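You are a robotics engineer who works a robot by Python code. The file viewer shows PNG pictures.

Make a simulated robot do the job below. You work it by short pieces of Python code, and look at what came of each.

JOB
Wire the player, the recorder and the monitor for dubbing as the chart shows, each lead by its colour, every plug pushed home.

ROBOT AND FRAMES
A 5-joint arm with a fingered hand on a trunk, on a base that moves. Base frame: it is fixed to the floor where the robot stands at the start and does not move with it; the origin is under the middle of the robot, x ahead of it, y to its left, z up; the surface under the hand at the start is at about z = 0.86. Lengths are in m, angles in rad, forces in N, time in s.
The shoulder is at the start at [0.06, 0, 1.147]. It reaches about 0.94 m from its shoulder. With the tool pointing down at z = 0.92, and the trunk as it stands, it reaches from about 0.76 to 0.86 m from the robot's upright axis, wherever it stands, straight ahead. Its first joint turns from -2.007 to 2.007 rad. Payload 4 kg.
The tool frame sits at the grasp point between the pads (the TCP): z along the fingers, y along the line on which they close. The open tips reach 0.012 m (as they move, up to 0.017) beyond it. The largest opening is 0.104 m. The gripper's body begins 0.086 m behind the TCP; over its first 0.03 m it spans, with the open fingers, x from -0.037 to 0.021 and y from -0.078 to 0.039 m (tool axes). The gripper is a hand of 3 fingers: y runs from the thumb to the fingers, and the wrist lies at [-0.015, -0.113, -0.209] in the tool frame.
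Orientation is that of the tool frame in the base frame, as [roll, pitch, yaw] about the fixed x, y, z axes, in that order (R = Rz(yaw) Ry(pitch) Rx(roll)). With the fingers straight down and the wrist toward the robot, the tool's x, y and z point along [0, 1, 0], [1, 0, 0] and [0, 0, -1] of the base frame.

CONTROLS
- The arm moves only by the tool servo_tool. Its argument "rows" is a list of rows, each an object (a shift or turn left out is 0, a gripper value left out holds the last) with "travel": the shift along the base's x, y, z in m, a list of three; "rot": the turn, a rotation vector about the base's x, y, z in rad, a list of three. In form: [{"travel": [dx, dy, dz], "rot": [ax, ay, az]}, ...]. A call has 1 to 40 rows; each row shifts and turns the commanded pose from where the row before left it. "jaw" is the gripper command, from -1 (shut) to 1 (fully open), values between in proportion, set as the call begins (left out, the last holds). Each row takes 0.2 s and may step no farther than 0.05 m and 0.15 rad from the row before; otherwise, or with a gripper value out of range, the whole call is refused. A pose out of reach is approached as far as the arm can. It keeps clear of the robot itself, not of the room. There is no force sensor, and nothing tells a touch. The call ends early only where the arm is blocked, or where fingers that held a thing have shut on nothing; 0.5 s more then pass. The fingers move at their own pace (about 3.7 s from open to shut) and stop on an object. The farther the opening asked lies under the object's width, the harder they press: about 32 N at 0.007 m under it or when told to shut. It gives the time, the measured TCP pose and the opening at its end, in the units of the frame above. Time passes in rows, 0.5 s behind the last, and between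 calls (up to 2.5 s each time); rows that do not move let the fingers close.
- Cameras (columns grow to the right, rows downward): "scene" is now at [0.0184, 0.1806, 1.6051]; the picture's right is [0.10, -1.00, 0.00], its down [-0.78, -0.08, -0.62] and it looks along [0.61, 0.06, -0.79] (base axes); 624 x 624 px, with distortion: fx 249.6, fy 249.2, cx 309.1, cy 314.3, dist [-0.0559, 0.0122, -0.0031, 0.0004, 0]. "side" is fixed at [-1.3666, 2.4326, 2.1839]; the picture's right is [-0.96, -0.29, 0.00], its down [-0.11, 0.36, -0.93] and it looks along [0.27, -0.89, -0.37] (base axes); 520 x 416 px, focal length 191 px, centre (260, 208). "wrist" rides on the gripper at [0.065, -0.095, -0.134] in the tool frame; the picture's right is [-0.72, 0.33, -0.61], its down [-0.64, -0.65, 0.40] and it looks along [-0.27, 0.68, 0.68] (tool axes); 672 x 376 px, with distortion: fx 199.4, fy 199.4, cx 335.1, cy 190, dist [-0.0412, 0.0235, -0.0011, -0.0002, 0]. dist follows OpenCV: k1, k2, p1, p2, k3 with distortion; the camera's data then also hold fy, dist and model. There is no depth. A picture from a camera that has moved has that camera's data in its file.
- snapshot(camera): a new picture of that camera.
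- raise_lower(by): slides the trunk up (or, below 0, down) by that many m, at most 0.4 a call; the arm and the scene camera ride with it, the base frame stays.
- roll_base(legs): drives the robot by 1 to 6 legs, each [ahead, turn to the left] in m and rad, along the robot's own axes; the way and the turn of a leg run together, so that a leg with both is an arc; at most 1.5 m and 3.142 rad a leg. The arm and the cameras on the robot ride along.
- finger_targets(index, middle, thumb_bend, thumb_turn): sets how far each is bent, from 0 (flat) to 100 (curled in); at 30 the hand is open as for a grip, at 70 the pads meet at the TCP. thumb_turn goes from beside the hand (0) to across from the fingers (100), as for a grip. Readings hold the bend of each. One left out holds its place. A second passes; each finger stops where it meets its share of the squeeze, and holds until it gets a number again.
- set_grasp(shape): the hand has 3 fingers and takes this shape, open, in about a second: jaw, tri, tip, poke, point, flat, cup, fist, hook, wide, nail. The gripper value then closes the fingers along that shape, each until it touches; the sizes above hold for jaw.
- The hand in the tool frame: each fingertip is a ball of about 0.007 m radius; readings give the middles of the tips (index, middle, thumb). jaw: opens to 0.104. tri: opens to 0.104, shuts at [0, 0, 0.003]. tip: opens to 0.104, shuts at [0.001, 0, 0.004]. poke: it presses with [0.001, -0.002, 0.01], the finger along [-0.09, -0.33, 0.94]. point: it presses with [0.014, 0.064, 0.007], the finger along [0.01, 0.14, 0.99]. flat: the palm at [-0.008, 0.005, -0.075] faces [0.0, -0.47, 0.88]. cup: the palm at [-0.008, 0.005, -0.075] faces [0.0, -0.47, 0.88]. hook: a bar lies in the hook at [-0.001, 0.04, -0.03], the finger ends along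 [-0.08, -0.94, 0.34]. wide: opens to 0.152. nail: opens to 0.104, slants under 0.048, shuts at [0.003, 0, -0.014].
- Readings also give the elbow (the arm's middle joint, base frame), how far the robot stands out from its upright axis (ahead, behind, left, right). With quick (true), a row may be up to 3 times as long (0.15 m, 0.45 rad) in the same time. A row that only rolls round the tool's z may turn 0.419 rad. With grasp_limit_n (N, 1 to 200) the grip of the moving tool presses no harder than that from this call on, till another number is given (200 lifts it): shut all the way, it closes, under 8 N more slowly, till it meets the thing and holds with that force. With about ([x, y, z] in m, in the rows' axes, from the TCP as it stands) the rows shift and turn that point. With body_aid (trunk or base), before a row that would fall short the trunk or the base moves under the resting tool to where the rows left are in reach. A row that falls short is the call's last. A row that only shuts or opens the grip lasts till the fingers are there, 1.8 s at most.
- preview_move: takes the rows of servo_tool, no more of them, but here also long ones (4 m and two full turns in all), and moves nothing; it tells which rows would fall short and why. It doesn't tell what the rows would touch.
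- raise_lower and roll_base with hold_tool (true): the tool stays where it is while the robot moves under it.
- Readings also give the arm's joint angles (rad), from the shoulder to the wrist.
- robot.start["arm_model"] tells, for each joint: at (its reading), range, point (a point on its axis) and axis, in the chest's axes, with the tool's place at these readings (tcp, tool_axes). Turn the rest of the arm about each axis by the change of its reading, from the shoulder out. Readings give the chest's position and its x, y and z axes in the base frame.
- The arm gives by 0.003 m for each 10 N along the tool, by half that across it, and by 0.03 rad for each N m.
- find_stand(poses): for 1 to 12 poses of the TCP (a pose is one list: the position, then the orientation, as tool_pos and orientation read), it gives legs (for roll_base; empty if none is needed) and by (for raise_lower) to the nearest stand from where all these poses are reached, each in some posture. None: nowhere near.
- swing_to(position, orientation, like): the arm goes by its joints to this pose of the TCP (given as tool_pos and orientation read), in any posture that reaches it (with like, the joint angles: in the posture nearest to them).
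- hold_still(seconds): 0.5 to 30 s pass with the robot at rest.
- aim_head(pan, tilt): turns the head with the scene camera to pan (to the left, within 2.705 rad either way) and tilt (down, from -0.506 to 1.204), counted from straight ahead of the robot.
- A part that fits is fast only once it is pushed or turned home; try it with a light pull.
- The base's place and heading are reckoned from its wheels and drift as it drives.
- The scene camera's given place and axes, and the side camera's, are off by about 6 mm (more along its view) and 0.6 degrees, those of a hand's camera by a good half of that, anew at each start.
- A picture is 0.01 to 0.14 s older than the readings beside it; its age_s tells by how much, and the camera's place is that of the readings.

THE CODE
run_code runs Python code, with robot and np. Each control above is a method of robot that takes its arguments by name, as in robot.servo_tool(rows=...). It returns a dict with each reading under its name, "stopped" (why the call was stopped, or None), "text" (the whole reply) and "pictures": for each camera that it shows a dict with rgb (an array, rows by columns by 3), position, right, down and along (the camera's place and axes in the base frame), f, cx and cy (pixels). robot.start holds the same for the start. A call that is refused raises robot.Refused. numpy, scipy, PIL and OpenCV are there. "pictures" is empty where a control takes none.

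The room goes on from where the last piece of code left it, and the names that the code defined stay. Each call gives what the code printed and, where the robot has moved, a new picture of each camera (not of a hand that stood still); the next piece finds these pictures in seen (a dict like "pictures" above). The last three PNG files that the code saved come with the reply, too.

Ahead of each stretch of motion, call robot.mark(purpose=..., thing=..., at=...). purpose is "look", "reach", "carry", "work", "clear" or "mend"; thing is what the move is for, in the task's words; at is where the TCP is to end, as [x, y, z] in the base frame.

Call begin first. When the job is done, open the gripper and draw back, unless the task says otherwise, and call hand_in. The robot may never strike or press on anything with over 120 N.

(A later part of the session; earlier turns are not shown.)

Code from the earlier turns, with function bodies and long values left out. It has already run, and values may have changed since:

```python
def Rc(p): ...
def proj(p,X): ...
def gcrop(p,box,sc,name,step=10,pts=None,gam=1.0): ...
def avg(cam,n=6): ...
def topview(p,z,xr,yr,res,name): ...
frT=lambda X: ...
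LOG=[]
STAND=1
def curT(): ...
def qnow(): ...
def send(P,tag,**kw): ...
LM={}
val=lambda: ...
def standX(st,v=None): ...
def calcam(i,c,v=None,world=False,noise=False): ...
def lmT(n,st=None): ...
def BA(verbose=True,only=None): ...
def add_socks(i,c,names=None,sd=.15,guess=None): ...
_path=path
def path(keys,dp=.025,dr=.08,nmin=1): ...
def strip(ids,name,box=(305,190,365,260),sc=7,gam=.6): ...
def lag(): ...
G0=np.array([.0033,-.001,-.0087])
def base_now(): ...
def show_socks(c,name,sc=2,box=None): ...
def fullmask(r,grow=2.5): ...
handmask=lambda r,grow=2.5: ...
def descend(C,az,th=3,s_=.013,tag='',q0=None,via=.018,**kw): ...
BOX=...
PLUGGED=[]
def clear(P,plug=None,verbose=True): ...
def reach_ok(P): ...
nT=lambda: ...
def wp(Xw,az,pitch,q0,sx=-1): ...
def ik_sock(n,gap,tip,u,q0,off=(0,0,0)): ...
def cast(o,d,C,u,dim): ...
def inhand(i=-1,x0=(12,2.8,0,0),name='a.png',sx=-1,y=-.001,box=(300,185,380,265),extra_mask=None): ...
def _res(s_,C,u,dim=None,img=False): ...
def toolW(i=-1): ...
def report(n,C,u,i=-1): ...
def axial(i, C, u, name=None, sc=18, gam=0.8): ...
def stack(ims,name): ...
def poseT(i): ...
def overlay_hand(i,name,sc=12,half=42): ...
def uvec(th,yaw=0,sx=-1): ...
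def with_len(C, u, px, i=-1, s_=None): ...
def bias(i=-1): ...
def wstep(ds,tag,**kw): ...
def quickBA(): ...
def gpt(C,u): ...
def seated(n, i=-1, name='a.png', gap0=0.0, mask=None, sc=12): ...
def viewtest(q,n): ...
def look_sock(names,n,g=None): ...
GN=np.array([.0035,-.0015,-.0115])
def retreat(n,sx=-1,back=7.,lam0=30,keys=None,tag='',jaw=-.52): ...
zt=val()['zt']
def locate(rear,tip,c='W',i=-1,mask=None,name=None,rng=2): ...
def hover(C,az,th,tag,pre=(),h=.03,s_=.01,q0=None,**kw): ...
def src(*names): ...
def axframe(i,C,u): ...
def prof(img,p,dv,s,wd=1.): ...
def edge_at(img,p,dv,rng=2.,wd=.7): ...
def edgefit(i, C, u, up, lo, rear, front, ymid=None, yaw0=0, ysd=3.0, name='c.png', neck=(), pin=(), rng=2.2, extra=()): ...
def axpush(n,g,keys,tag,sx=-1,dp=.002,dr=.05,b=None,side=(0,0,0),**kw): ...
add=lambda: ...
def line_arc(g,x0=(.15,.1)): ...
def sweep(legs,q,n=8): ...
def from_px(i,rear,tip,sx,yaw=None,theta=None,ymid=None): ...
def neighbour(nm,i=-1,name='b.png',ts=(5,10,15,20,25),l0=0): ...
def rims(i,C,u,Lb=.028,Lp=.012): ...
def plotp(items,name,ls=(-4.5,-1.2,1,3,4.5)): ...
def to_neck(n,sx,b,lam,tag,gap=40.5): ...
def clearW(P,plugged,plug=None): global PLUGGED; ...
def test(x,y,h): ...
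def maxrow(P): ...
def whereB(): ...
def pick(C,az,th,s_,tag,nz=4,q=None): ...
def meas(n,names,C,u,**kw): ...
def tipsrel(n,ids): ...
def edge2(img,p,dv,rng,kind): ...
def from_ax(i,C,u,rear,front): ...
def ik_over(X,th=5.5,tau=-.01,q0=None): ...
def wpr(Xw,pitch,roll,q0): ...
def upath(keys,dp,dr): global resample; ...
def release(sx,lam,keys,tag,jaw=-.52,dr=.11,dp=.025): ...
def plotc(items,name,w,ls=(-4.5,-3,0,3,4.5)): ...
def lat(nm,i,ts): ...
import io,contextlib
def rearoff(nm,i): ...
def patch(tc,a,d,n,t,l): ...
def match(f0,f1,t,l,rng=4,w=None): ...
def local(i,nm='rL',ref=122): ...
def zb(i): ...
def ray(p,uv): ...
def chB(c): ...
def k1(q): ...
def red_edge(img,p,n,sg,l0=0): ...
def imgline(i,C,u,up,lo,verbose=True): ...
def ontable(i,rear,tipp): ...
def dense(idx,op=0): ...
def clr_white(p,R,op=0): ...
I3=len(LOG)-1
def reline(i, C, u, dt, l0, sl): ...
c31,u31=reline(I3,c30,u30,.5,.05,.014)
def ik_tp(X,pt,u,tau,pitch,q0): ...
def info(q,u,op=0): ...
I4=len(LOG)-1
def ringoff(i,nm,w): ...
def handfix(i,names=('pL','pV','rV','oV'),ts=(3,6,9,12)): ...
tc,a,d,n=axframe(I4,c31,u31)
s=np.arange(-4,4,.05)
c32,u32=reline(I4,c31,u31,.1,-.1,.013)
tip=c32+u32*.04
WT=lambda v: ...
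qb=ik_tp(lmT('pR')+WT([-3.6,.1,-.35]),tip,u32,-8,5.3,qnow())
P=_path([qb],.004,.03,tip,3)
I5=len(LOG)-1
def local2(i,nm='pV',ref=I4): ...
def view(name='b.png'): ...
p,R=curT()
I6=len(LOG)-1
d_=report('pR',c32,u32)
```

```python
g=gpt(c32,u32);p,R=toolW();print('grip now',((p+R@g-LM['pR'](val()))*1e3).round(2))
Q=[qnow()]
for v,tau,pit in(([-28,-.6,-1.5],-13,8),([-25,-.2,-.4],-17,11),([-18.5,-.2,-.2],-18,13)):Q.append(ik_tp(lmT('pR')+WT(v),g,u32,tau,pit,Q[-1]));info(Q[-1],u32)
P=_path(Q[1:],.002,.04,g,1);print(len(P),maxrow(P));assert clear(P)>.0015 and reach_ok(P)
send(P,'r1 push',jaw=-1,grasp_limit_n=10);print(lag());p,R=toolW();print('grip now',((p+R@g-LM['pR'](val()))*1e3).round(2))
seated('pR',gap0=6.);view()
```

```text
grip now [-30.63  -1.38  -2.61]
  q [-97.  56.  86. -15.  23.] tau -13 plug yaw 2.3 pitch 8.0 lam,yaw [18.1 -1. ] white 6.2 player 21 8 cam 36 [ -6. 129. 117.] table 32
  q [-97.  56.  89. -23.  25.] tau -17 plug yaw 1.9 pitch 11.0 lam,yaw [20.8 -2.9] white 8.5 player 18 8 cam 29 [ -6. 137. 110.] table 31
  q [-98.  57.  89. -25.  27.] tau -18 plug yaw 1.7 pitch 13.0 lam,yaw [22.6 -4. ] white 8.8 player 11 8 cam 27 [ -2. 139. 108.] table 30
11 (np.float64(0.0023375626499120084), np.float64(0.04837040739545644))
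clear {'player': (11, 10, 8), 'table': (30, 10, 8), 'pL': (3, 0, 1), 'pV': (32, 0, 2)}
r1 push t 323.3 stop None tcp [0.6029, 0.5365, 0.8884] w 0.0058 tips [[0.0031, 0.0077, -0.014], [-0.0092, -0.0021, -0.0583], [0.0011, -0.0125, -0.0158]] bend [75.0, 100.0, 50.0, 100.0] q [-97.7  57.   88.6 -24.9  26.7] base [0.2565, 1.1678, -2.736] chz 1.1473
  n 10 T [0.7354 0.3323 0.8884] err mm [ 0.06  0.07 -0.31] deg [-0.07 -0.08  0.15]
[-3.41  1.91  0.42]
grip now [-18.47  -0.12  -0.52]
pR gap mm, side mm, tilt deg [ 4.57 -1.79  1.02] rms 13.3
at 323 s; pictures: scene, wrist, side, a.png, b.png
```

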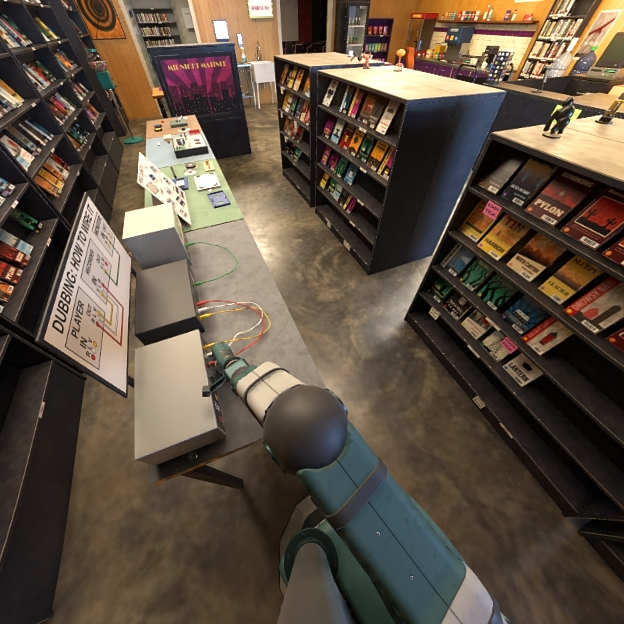

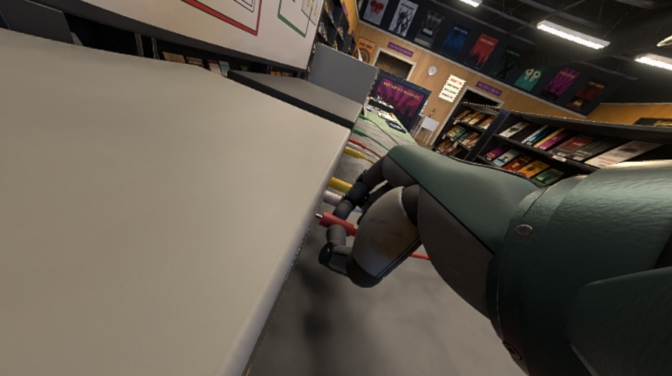

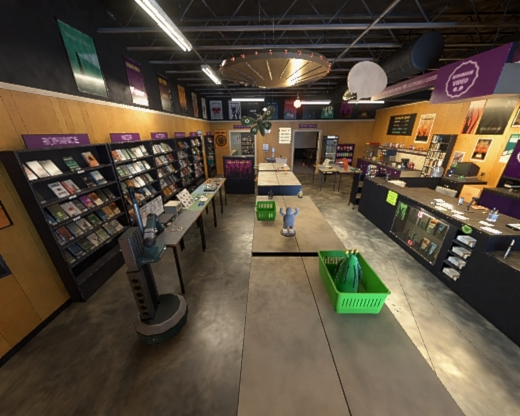

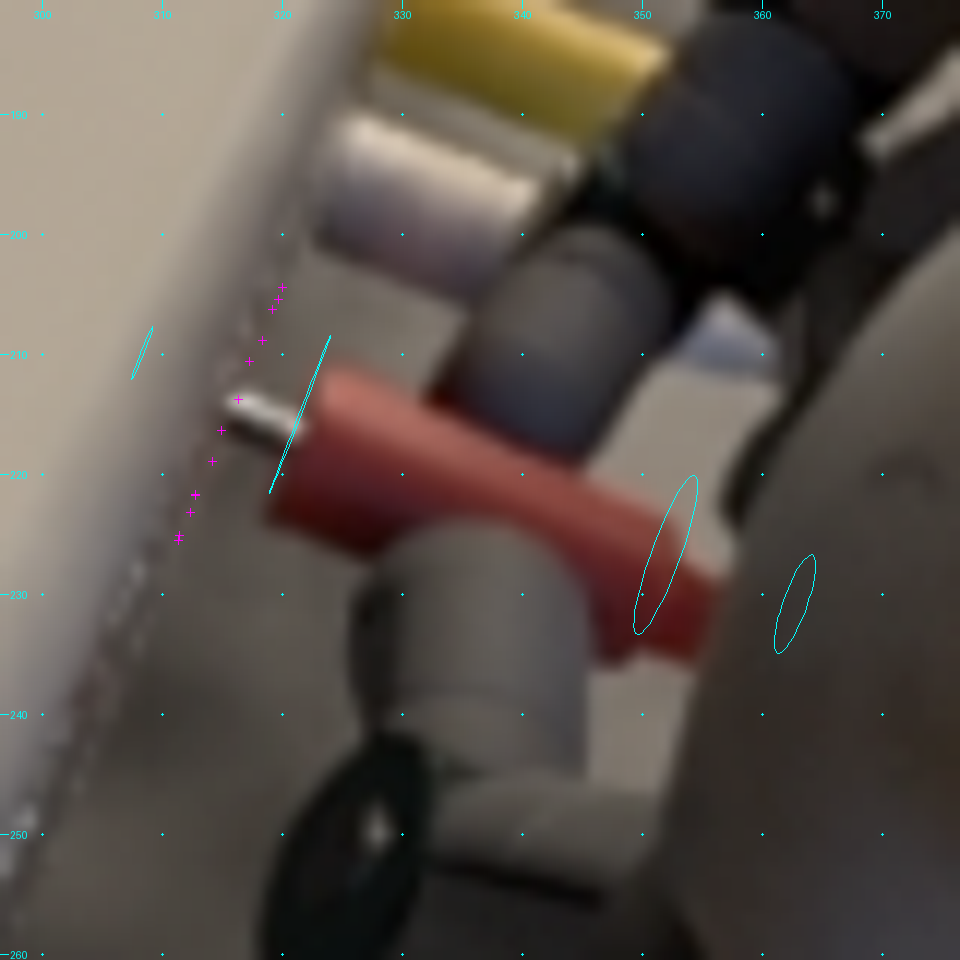

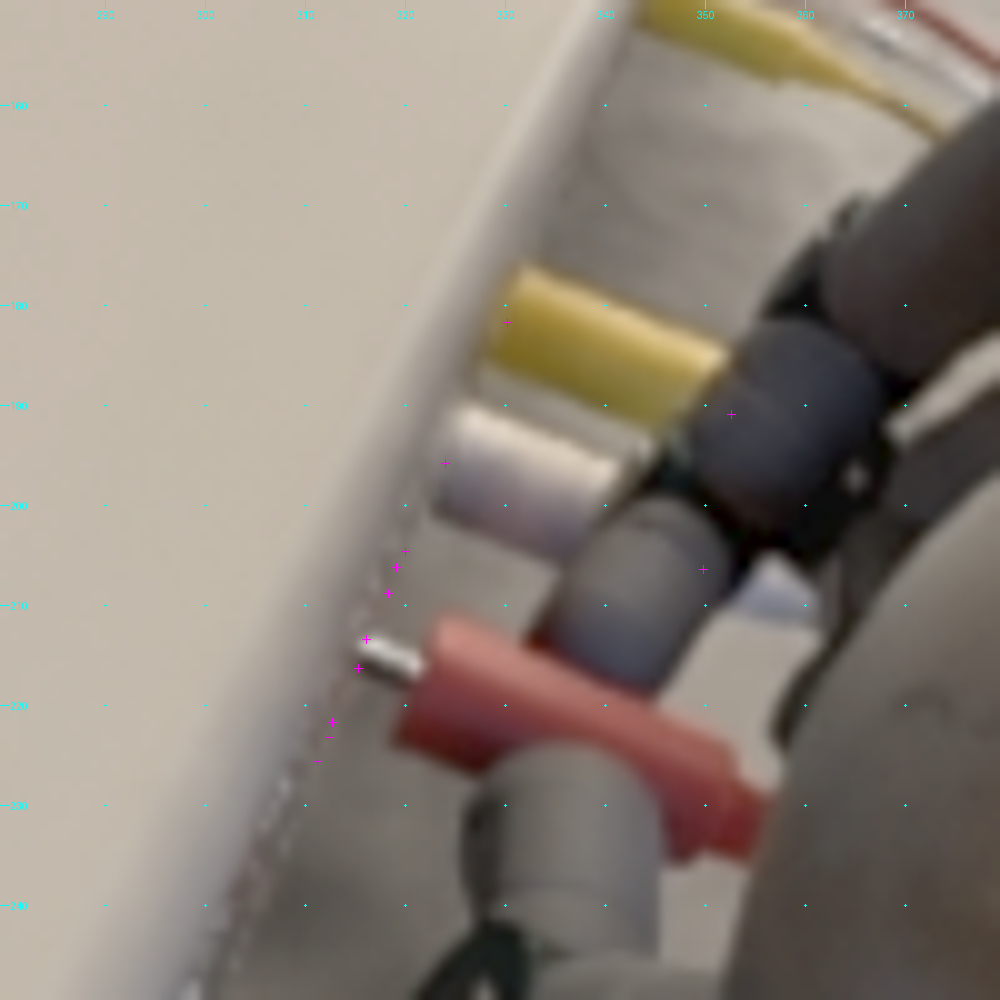

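```python
lx=min((lag()*1e-3)@nT()+.001,0)*nT();Q=[qnow()]
for v,tau,pit in(([-30,.3,0],-19,15.5),([-41,0,0],-18,17)):Q.append(ik_tp(lmT('pR')+WT(v),GN,u32,tau,pit,Q[-1]));info(Q[-1],u32,.008)
P=_path(Q[1:],.006,.07,GN,1);P=[P[0],(P[0][0]+lx*.5,P[0][1])]+[(p+lx,R) for p,R in [P[0]]+P];print([clr_white(*x,.008) for x in P]);assert clear(P)>.002 and reach_ok(P)
send(P,'r1 back',jaw=-.72);p,R=toolW();print('GN',((p+R@GN-LM['pR'](val()))*1e3).round(2),'lag',lag());print(ringoff(-1,'pR',np.array([1,-.5,-.5])))
handfix(len(LOG)-1,('pL','pV','rV'),ts=(9,12,15));seated('pR',gap0=6.);view();tipsrel('pR',[-1]);tipsrel('rR',[132,133,134,135])
```

```text
q [-97.  57.  90. -29.  29.] tau -19 plug yaw -0.1 pitch 15.5 lam,yaw [24.2 -6.7] white 7.2 player 21 8 cam 26 [-14. 140. 106.] table 30
  q [-96.  57.  91. -29.  31.] tau -18 plug yaw -2.1 pitch 17.0 lam,yaw [24.9 -8.9] white 8.9 player 31 8 cam 32 [-23. 138. 108.] table 30
[np.float64(5.5), np.float64(5.5), np.float64(5.5), np.float64(5.5), np.float64(5.7), np.float64(6.9), np.float64(7.9), np.float64(8.7), np.float64(9.9)]
clear {'player': (11, 0, 8), 'table': (30, 5, 8), 'pL': (9, 1, 1), 'pV': (39, 1, 1)}
r1 back t 325.2 stop None tcp [0.5827, 0.5307, 0.8885] w 0.0142 tips [[0.0025, 0.0142, -0.0131], [-0.0079, -0.0035, -0.0476], [0.0011, -0.0153, -0.0155]] bend [73.0, 94.0, 50.0, 100.0] q [-95.8  56.7  90.9 -28.5  30.9] base [0.2566, 1.1678, -2.736] chz 1.1481
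  n 8 T [0.7124 0.3329 0.8872] err mm [ 1.7   0.22 -1.89] deg [ 0.07  0.04 -0.01]
GN [-41.86   0.33  -1.88] lag [-2.53  2.   -1.46]
(np.float64(1.21), np.float64(0.31), np.float64(0.22), array([-0.  , -0.61,  0.79]))
pL off px -1.33 per mm y,z [ 0.52 -0.86] => mm across -1.32 dw 0.25
pV off px -1.03 per mm y,z [ 0.4  -0.78] => mm across -1.17 dw 0.1
rV off px -1.35 per mm y,z [ 0.17 -0.56] => mm across -2.31 dw -1.65
pR gap mm, side mm, tilt deg [6.1  2.93 1.75] rms 5.4
r1 back [[-45.9, -13.9, 3.9], [-43.5, 14.7, -3.8]]
r2 back [[-43.6, -14.3, -7.6], [-45.6, 9.1, 11.3]]
r2 neck [[-42.6, -5.9, -2.6], [-44.1, 7.2, 8.7]]
r2 press [[-37.5, -6.2, -2.5], [-39.4, 5.7, 8.7]]
r2 firm [[-37.2, -6.6, -3.0], [-39.1, 5.3, 8.2]]
at 325 s; pictures: scene, wrist, side, c.png, a.png, b.png
```

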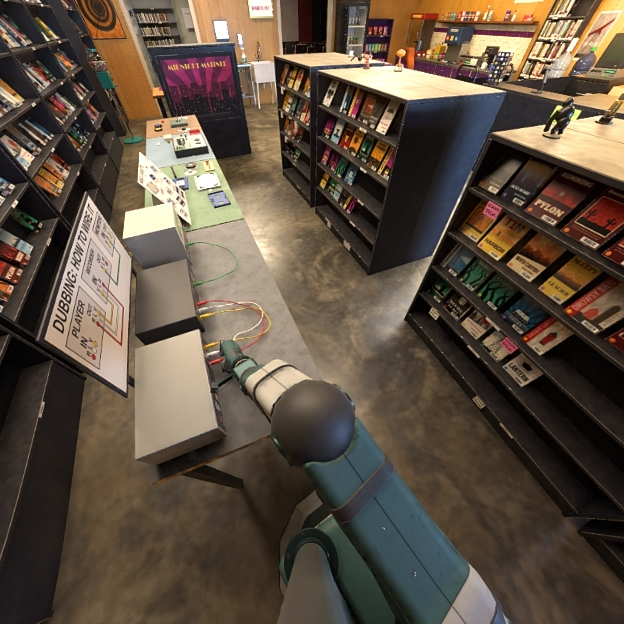

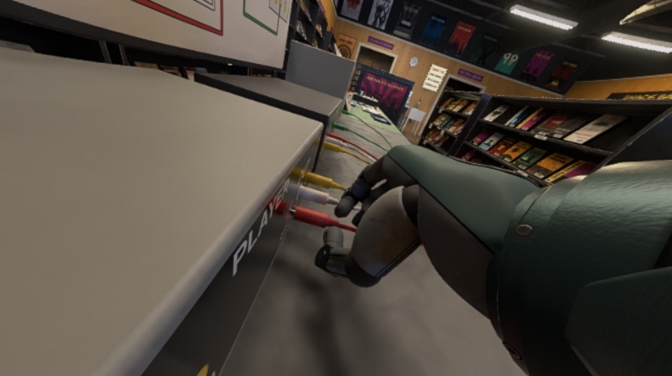

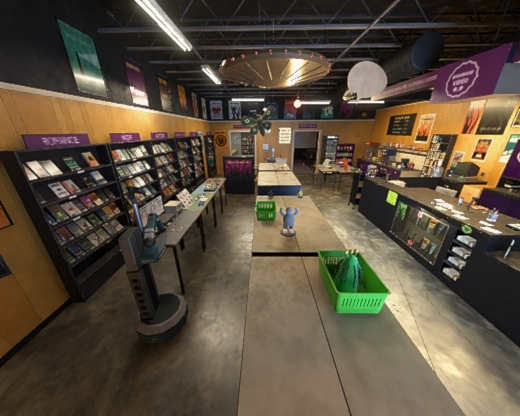

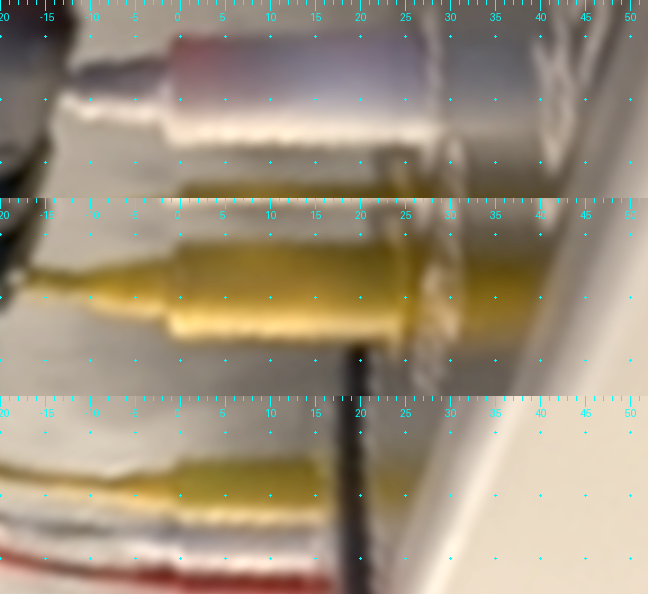

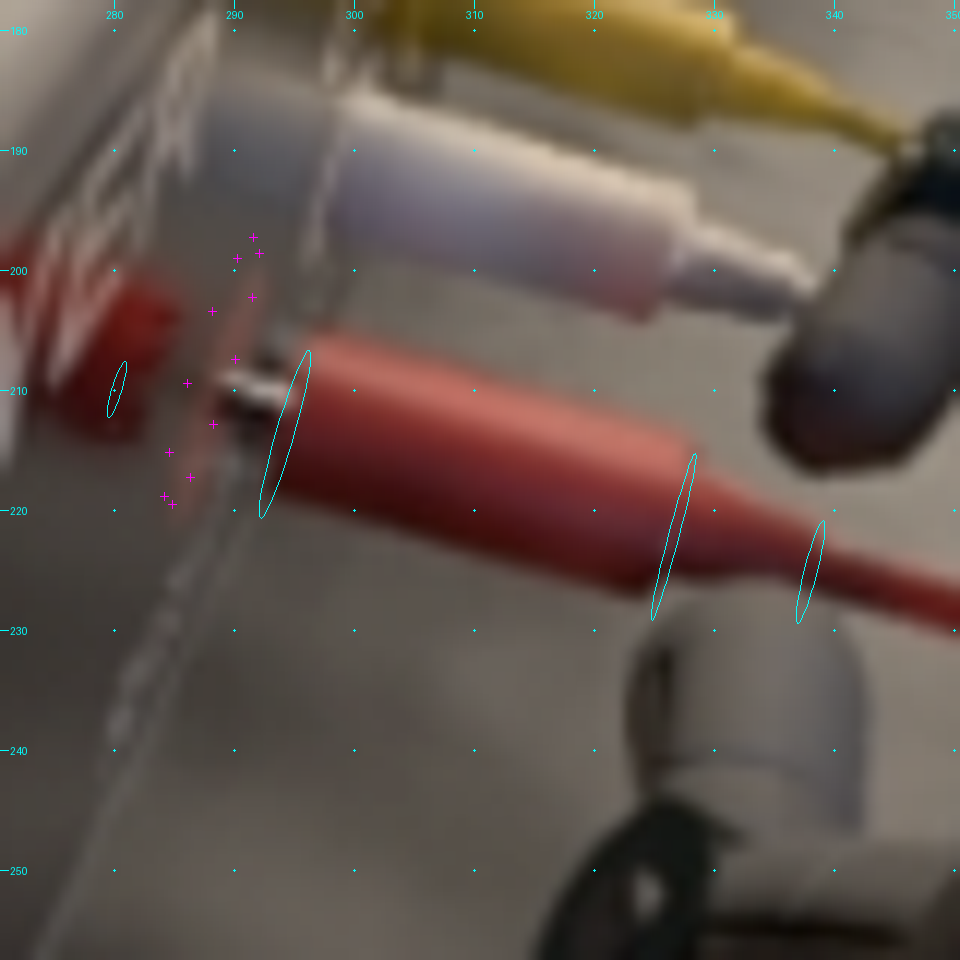

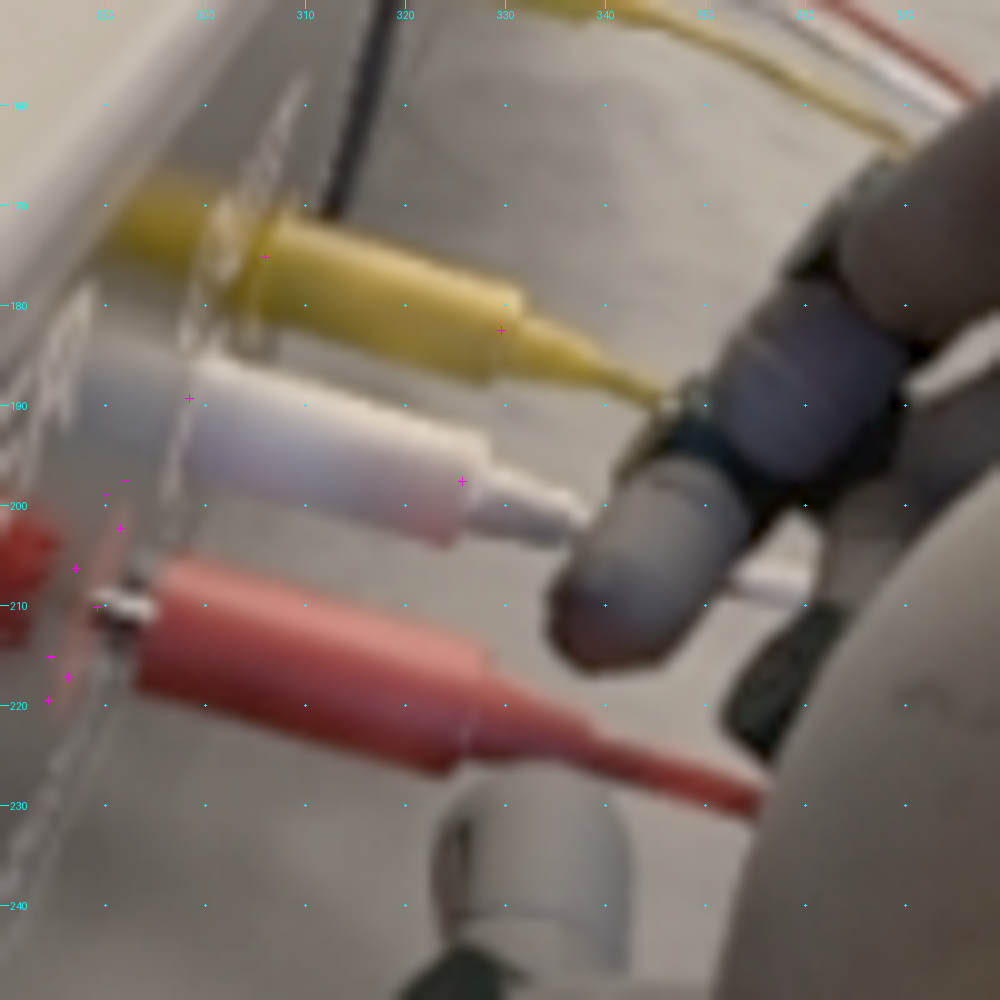

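```python
wstep([[2.,0,.6],[0,0,0],[0,0,0]],'r1 neck',jaw=-1,grasp_limit_n=9);print(lag())
assert LOG[-1]['r']['gripper_width']<.006
wstep([[2.2,0,0]]*5,'r1 press');print(lag());p,R=toolW();print('GN',((p+R@GN-LM['pR'](val()))*1e3).round(2));tipsrel('pR',[-2,-1])
seated('pR');handfix(len(LOG)-1,('pL','pV'),ts=(9,12,15))
strip([-3,-2,-1],'b.png',box=(280,165,365,260),sc=5)
```

```text
r1 neck t 326.3 stop None tcp [0.5831, 0.5303, 0.889] w 0.0021 tips [[0.0035, 0.0042, -0.014], [-0.0081, -0.0042, -0.0489], [0.0013, -0.0119, -0.0149]] bend [76.0, 94.0, 50.0, 100.0] q [-95.9  56.5  91.  -28.4  31. ] base [0.2566, 1.1678, -2.736] chz 1.1481
  T [0.7154 0.3313 0.8893] moved mm [ 3.   -1.68  2.07] deg [-0.05 -0.11  0.14]
[-1.13  0.6  -0.42]
r1 press t 327.4 stop None tcp [0.5891, 0.5316, 0.8897] w 0.0011 tips [[0.0035, 0.0042, -0.014], [-0.0077, -0.0036, -0.0581], [0.0011, -0.0115, -0.0149]] bend [76.0, 100.0, 50.0, 100.0] q [-96.5  56.8  90.3 -28.   31.3] base [0.2565, 1.1678, -2.736] chz 1.1465
  T [0.7199 0.3316 0.8893] moved mm [4.5  0.31 0.04] deg [ 0.06 -0.27  0.27]
[-7.19  1.85 -0.27]
GN [-34.39  -0.49   0.22]
r1 neck [[-40.7, -5.6, 4.0], [-40.6, 9.8, -1.2]]
r1 press [[-36.3, -5.0, 4.1], [-36.5, 10.1, -1.1]]
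pR gap mm, side mm, tilt deg [ 0.04 -2.23  2.53] rms 8.0
pL off px 0.3 per mm y,z [ 0.53 -0.85] => mm across 0.3 dw 0.0
pV off px 0.3 per mm y,z [ 0.4  -0.77] => mm across 0.34 dw 0.0
at 327 s; pictures: scene, wrist, side, a.png, c.png, b.png
```

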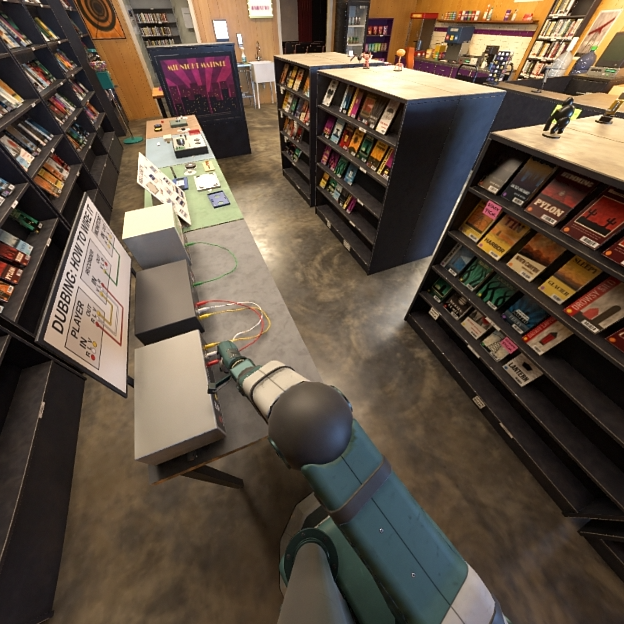

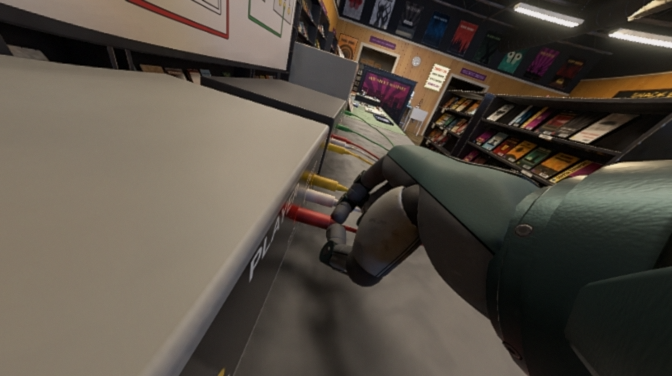

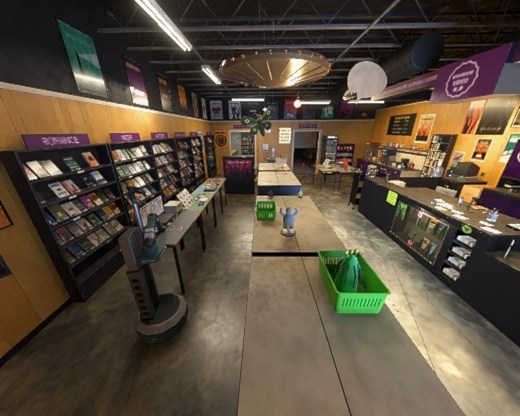

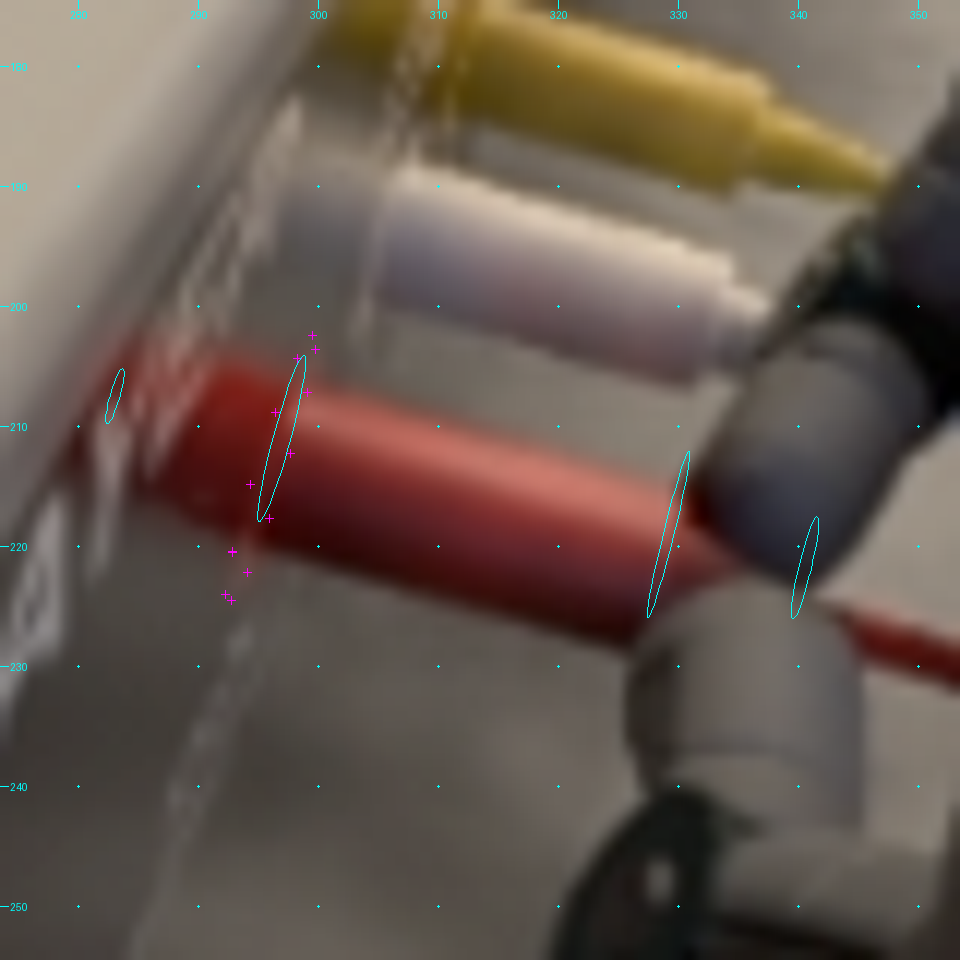

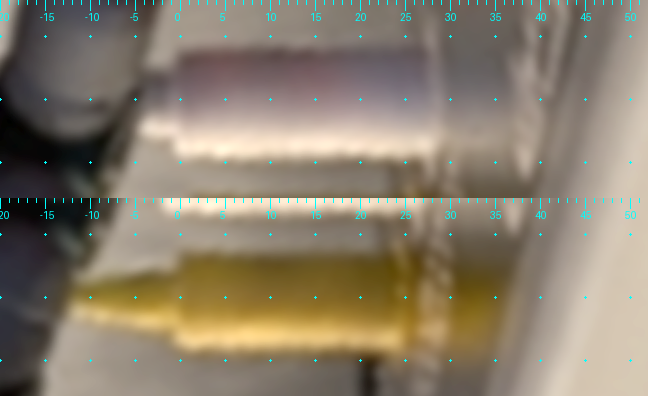

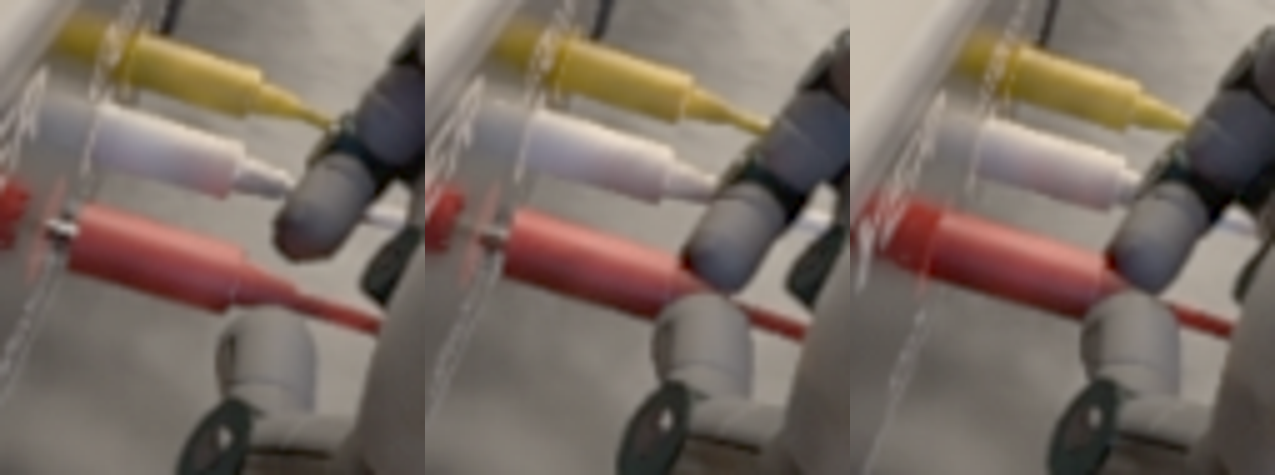

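```python
wstep([[2.,0,-.2],[2.,0,-.1]],'r1 firm');print(lag());p,R=toolW();print('GN',((p+R@GN-LM['pR'](val()))*1e3).round(2));tipsrel('pR',[-2,-1])
def row(i,names,name,sc=12):
    ims=[]
    with contextlib.redirect_stdout(io.StringIO()):
        for nm in names:
            p,R=toolW(i);u=R.T@[1,0,0];C=R.T@(LM[nm](val())-p)-u*.028;ims.append(axial(i,C,u,sc=sc,gam=.7))
    stack(ims,name)
row(-1,('pR','pL','pV'),'a.png');strip([-2,-1],'b.png',box=(280,165,365,260),sc=7)
```

```text
r1 firm t 328.1 stop None tcp [0.589, 0.5338, 0.8885] w 0.0024 tips [[0.0042, 0.0061, -0.0136], [-0.0082, -0.0029, -0.0586], [0.0007, -0.0097, -0.0161]] bend [76.0, 100.0, 50.0, 100.0] q [-96.7  57.   90.2 -28.   31.7] base [0.2563, 1.1677, -2.738] chz 1.1465
  T [0.7203 0.3319 0.8879] moved mm [ 0.47  0.37 -1.45] deg [ 0.28 -0.45 -0.02]
[-10.72   1.56  -1.24]
GN [-34.03  -0.14  -1.21]
r1 press [[-36.3, -5.0, 4.1], [-36.5, 10.1, -1.1]]
r1 firm [[-35.5, -6.6, 3.2], [-37.3, 9.1, -1.1]]
at 328 s; pictures: scene, wrist, side, a.png, b.png
```

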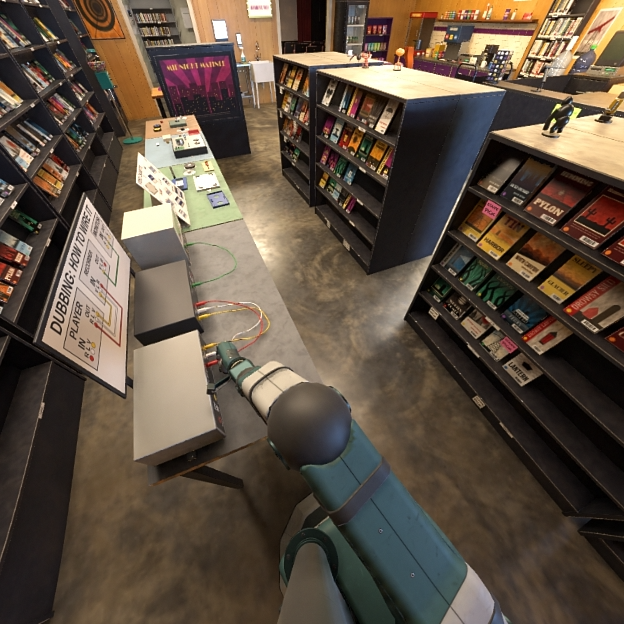

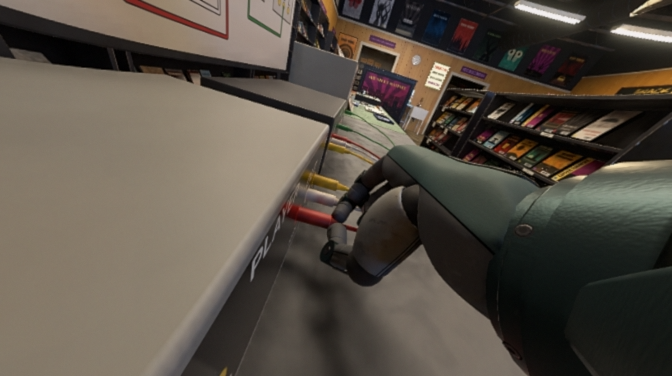

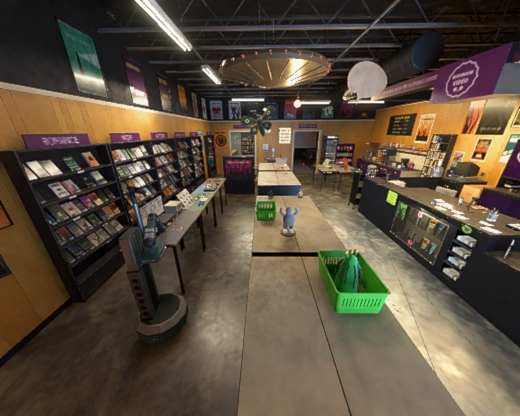

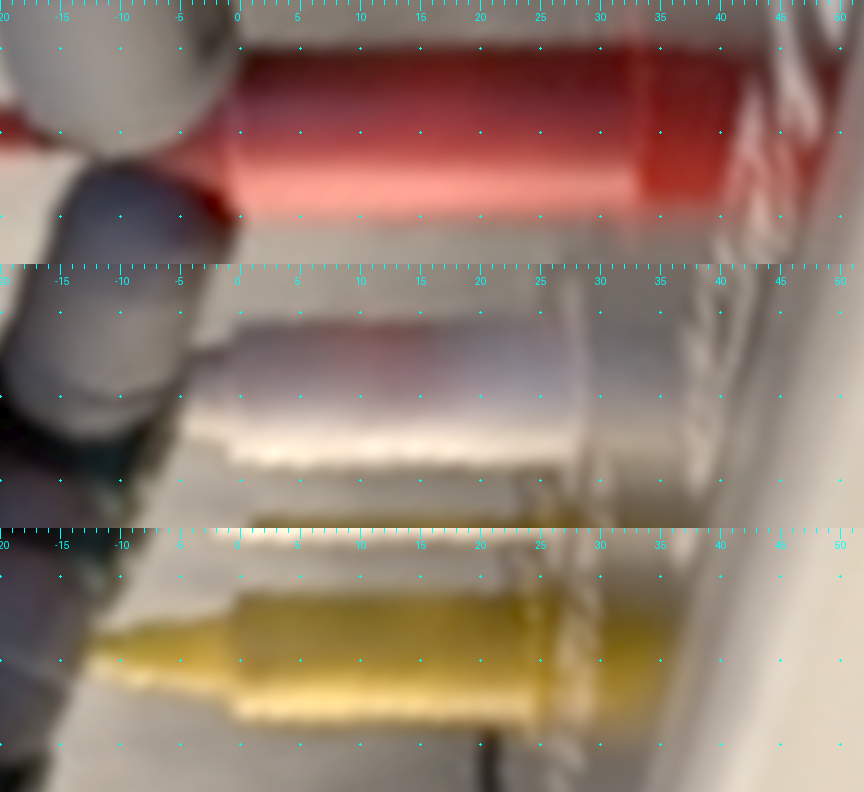

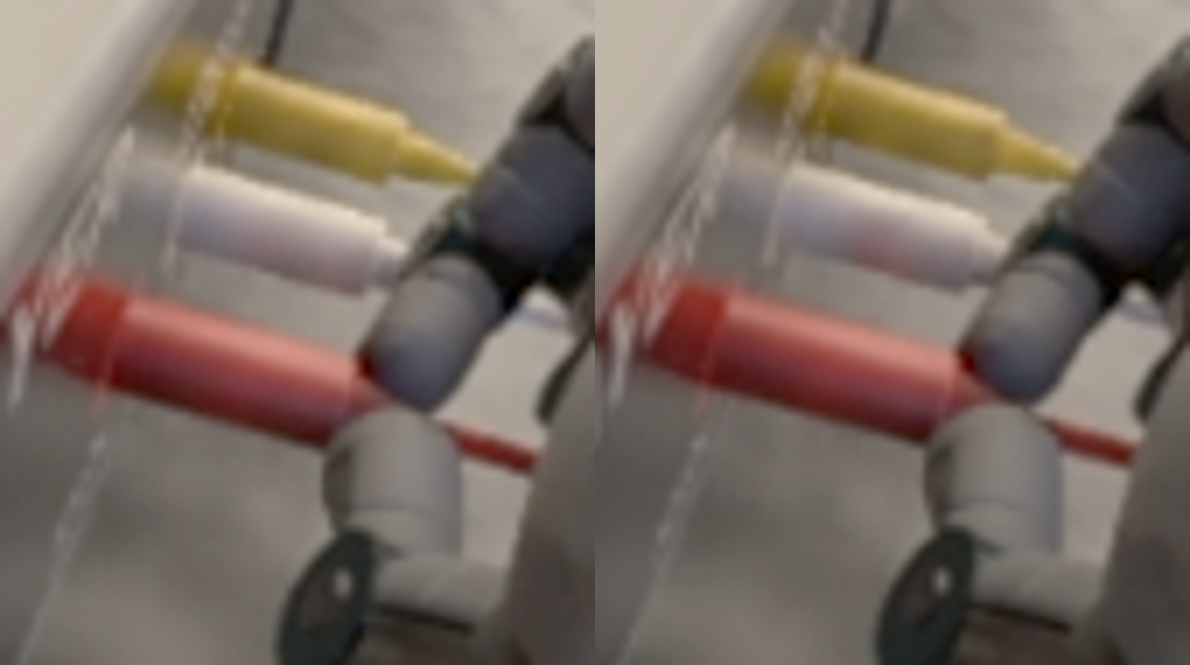

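```python
p,R=curT();X0=p+R@G0;lx=lag()*1e-3*[1,0,0]*.9
qa=ik_tp(X0-R[:,2]*.014+[0,0,.014],G0,u32,-17,16,qnow());qb=ik_tp(lmT([.735,.44,.975]),G0,u32,-10,8,qa);qc=ik_tp(lmT([.69,.49,1.02]),G0,u32,-2,0,qb)
for q in(qa,qb,qc):info(q,u32,.015)
P=path([qa,qb,qc],.022,.09);P=[(P[0][0]-lx,P[0][1]),(P[0][0]-lx*.3,P[0][1])]+[P[0]]+P
print(len(P),maxrow(P),[clr_white(*x,min(.003*(k+1.5),.045)) for k,x in enumerate(P)]);assert clear(P[2:])>.005 and reach_ok(P)
robot.mark(purpose='clear',thing='red plug in the player OUT R socket',at=frT(P[-1][0]).tolist())
send(P,'r1 clear',jaw=1,grasp_limit_n=20);PLUGGED.append('pR')
LOG[-1]['W']=avg('wrist',12);LOG[-1]['S']=avg('scene',10)
show_socks('W','a.png');gcrop(LOG[-1]['S'],(170,230,290,380),8,'b.png',20,gam=.8)
```

```text
q [-96.  53.  93. -25.  30.] tau -17 plug yaw -1.7 pitch 16.0 lam,yaw [24.3 -7.9] white 26.6 player 30 8 cam 57 [-22. 140. 135.] table 56
  q [-94.  40. 100. -10.  23.] tau -10 plug yaw -1.7 pitch 8.0 lam,yaw [17.3 -4.5] white 96.4 player 75 8 cam 129 [-49. 161. 203.] table 111
  q [-91.  28. 105.   7.  15.] tau -2 plug yaw 1.0 pitch 0.0 lam,yaw [ 9.8 -0.4] white 171.1 player 135 0 cam 194 [-82. 194. 259.] table 158
14 (np.float64(0.02654550889957439), np.float64(0.07203339968207985)) [np.float64(6.7), np.float64(6.9), np.float64(5.2), np.float64(3.5), np.float64(11.1), np.float64(24.1), np.float64(41.6), np.float64(61.8), np.float64(83.9), np.float64(106.1), np.float64(125.3), np.float64(140.1), np.float64(150.4), np.float64(158.1)]
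clear {'player': (24, 0, 8), 'table': (29, 0, 8), 'pL': (10, 0, 1), 'pV': (40, 0, 1)}
r1 clear t 331.2 stop None tcp [0.4753, 0.5998, 1.0122] w 0.0951 tips [[0.0, 0.0568, 0.0031], [-0.0081, -0.0039, -0.0472], [-0.0005, -0.0601, 0.0009]] bend [31.0, 93.0, 34.0, 97.0] q [-91.   28.5 104.9   6.2  14.6] base [0.2566, 1.1679, -2.736] chz 1.1468
  n 13 T [0.6336 0.43   1.011 ] err mm [-0.67 -2.83  0.13] deg [-0.54  0.43  0.22]
W {'pR': [244.2, 170.6], 'pL': [257.2, 158.7], 'pV': [268.4, 148.6], 'iR': [108.8, 291.9], 'iL': [150.1, 256.0], 'iV': [180.1, 229.1], 'rV': [301.0, 119.2], 'rL': [307.1, 113.8], 'rR': [312.6, 108.9], 'oV': [327.5, 95.6], 'oL': [331.2, 92.3], 'oR': [334.6, 89.3], 'mA': [348.4, 77.0], 'mB': [351.5, 74.2], 'mO': [354.9, 71.3]}
at 333 s; pictures: scene, wrist, side, a.png, b.png
```

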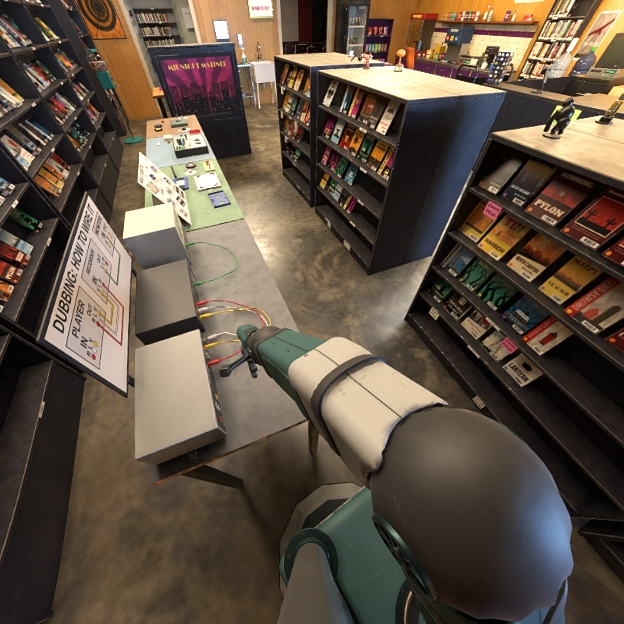

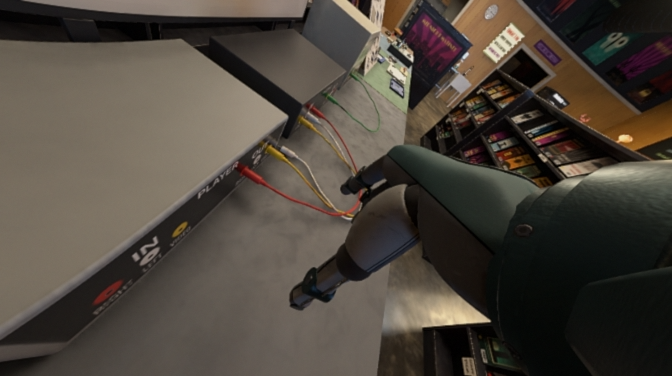

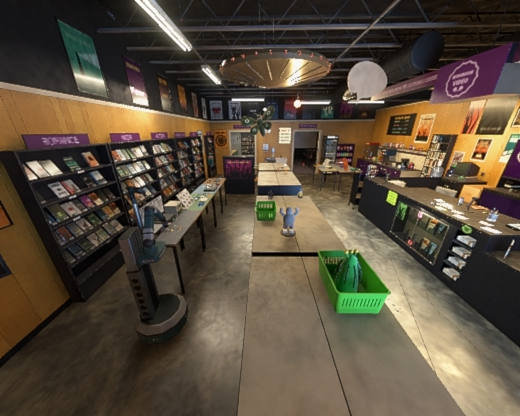

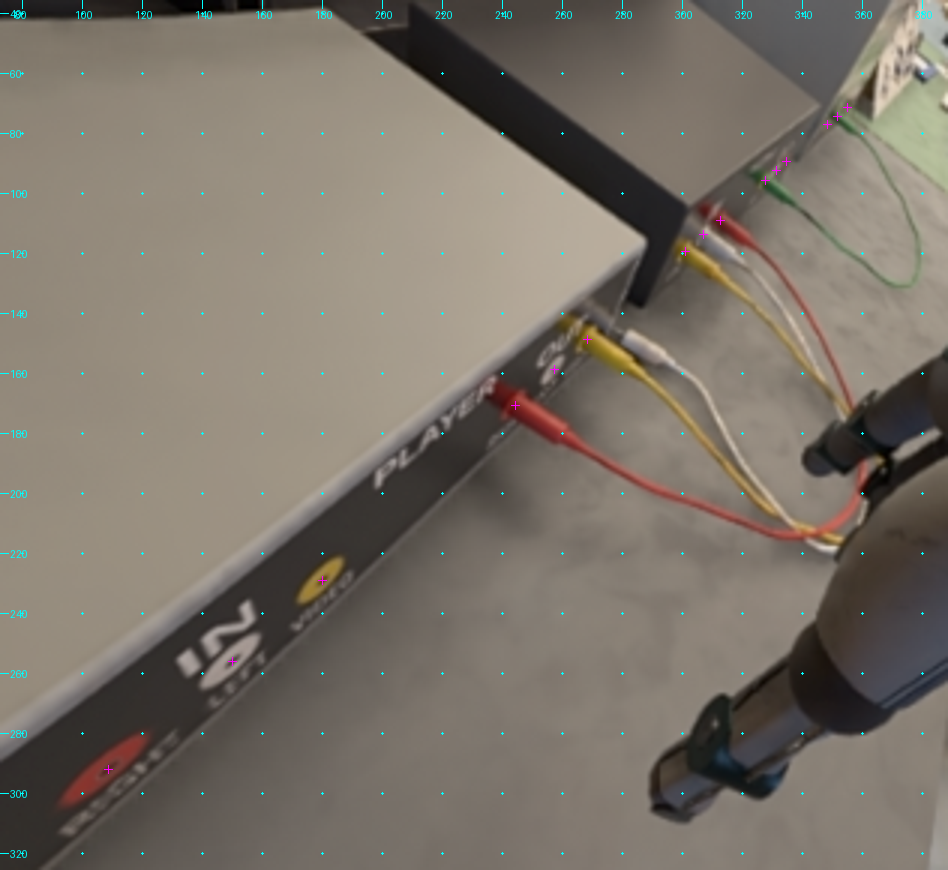

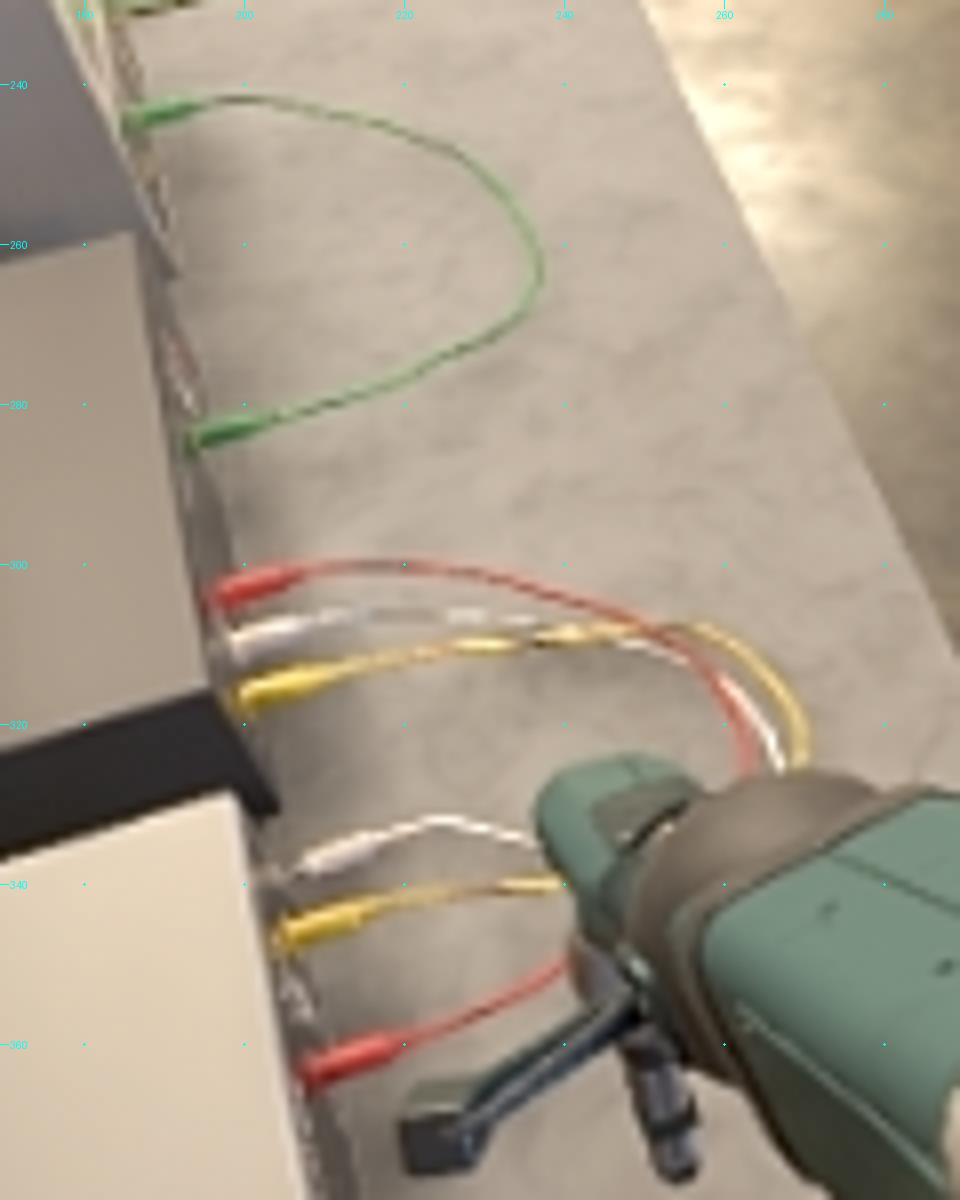

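```python
PLUGGED.remove('pL');I7=len(LOG)-1
LOG[-1]['W']=avg('wrist',16)
add_socks(-1,'W',['iR','iL','iV'],.15);BA(1)
gcrop(LOG[-1]['W'],(232,100,332,190),12,'a.png',10,gam=.7)
row(-1,('pR','pV','rV','rL','rR'),'b.png',sc=9)
topview(calcam(-1,'W',None,True,True),zt+.005,(.55,.84),(.08,.47),.0004,'c.png')
print(BOX)
```

```text
150 W {'iR': [-0.1, 0.1], 'iL': [0.1, -0.1], 'iV': [0.1, -0.1]}
tips [[1.2, 0.7], [-0.4, 0.5], [1.1, -0.9], [0.3, 0.5], [1.4, 0.4], [0.9, 1.5], [0.2, 1.7], [0.9, 1.6], [1.6, 1.7]]
cost 733.9 792 | dW0 0.6±0.1, wW0 5.5±0.5, dW1 0.5±0.1, wW1 -3.2±0.4, dW2 -6.4±0.2, wW2 9.3±0.3, zt 859.3±0.8, zs 899.8±0.2, dXr 0.0±0.1, dXm 0.3±0.3, sp 34.0±0.0, YrL 162.8±0.1, YoL -19.0±0.1, dXf 1.1±0.7, st9x 70.9±0.4, st9y 65.3±0.3, st9a 75.0±1.3
{'player': ([0.814, 0.297, 0.85], [1.03, 0.625, 0.956]), 'rec': ([0.814, -0.098, 0.85], [1.03, 0.236, 0.956]), 'mon': ([0.814, -0.398, 0.85], [1.03, -0.174, 1.058]), 'table': ([0.49, -2, 0.8], [1.2, 0.654, 0.8595])}
at 337 s; pictures: a.png, b.png, c.png
```

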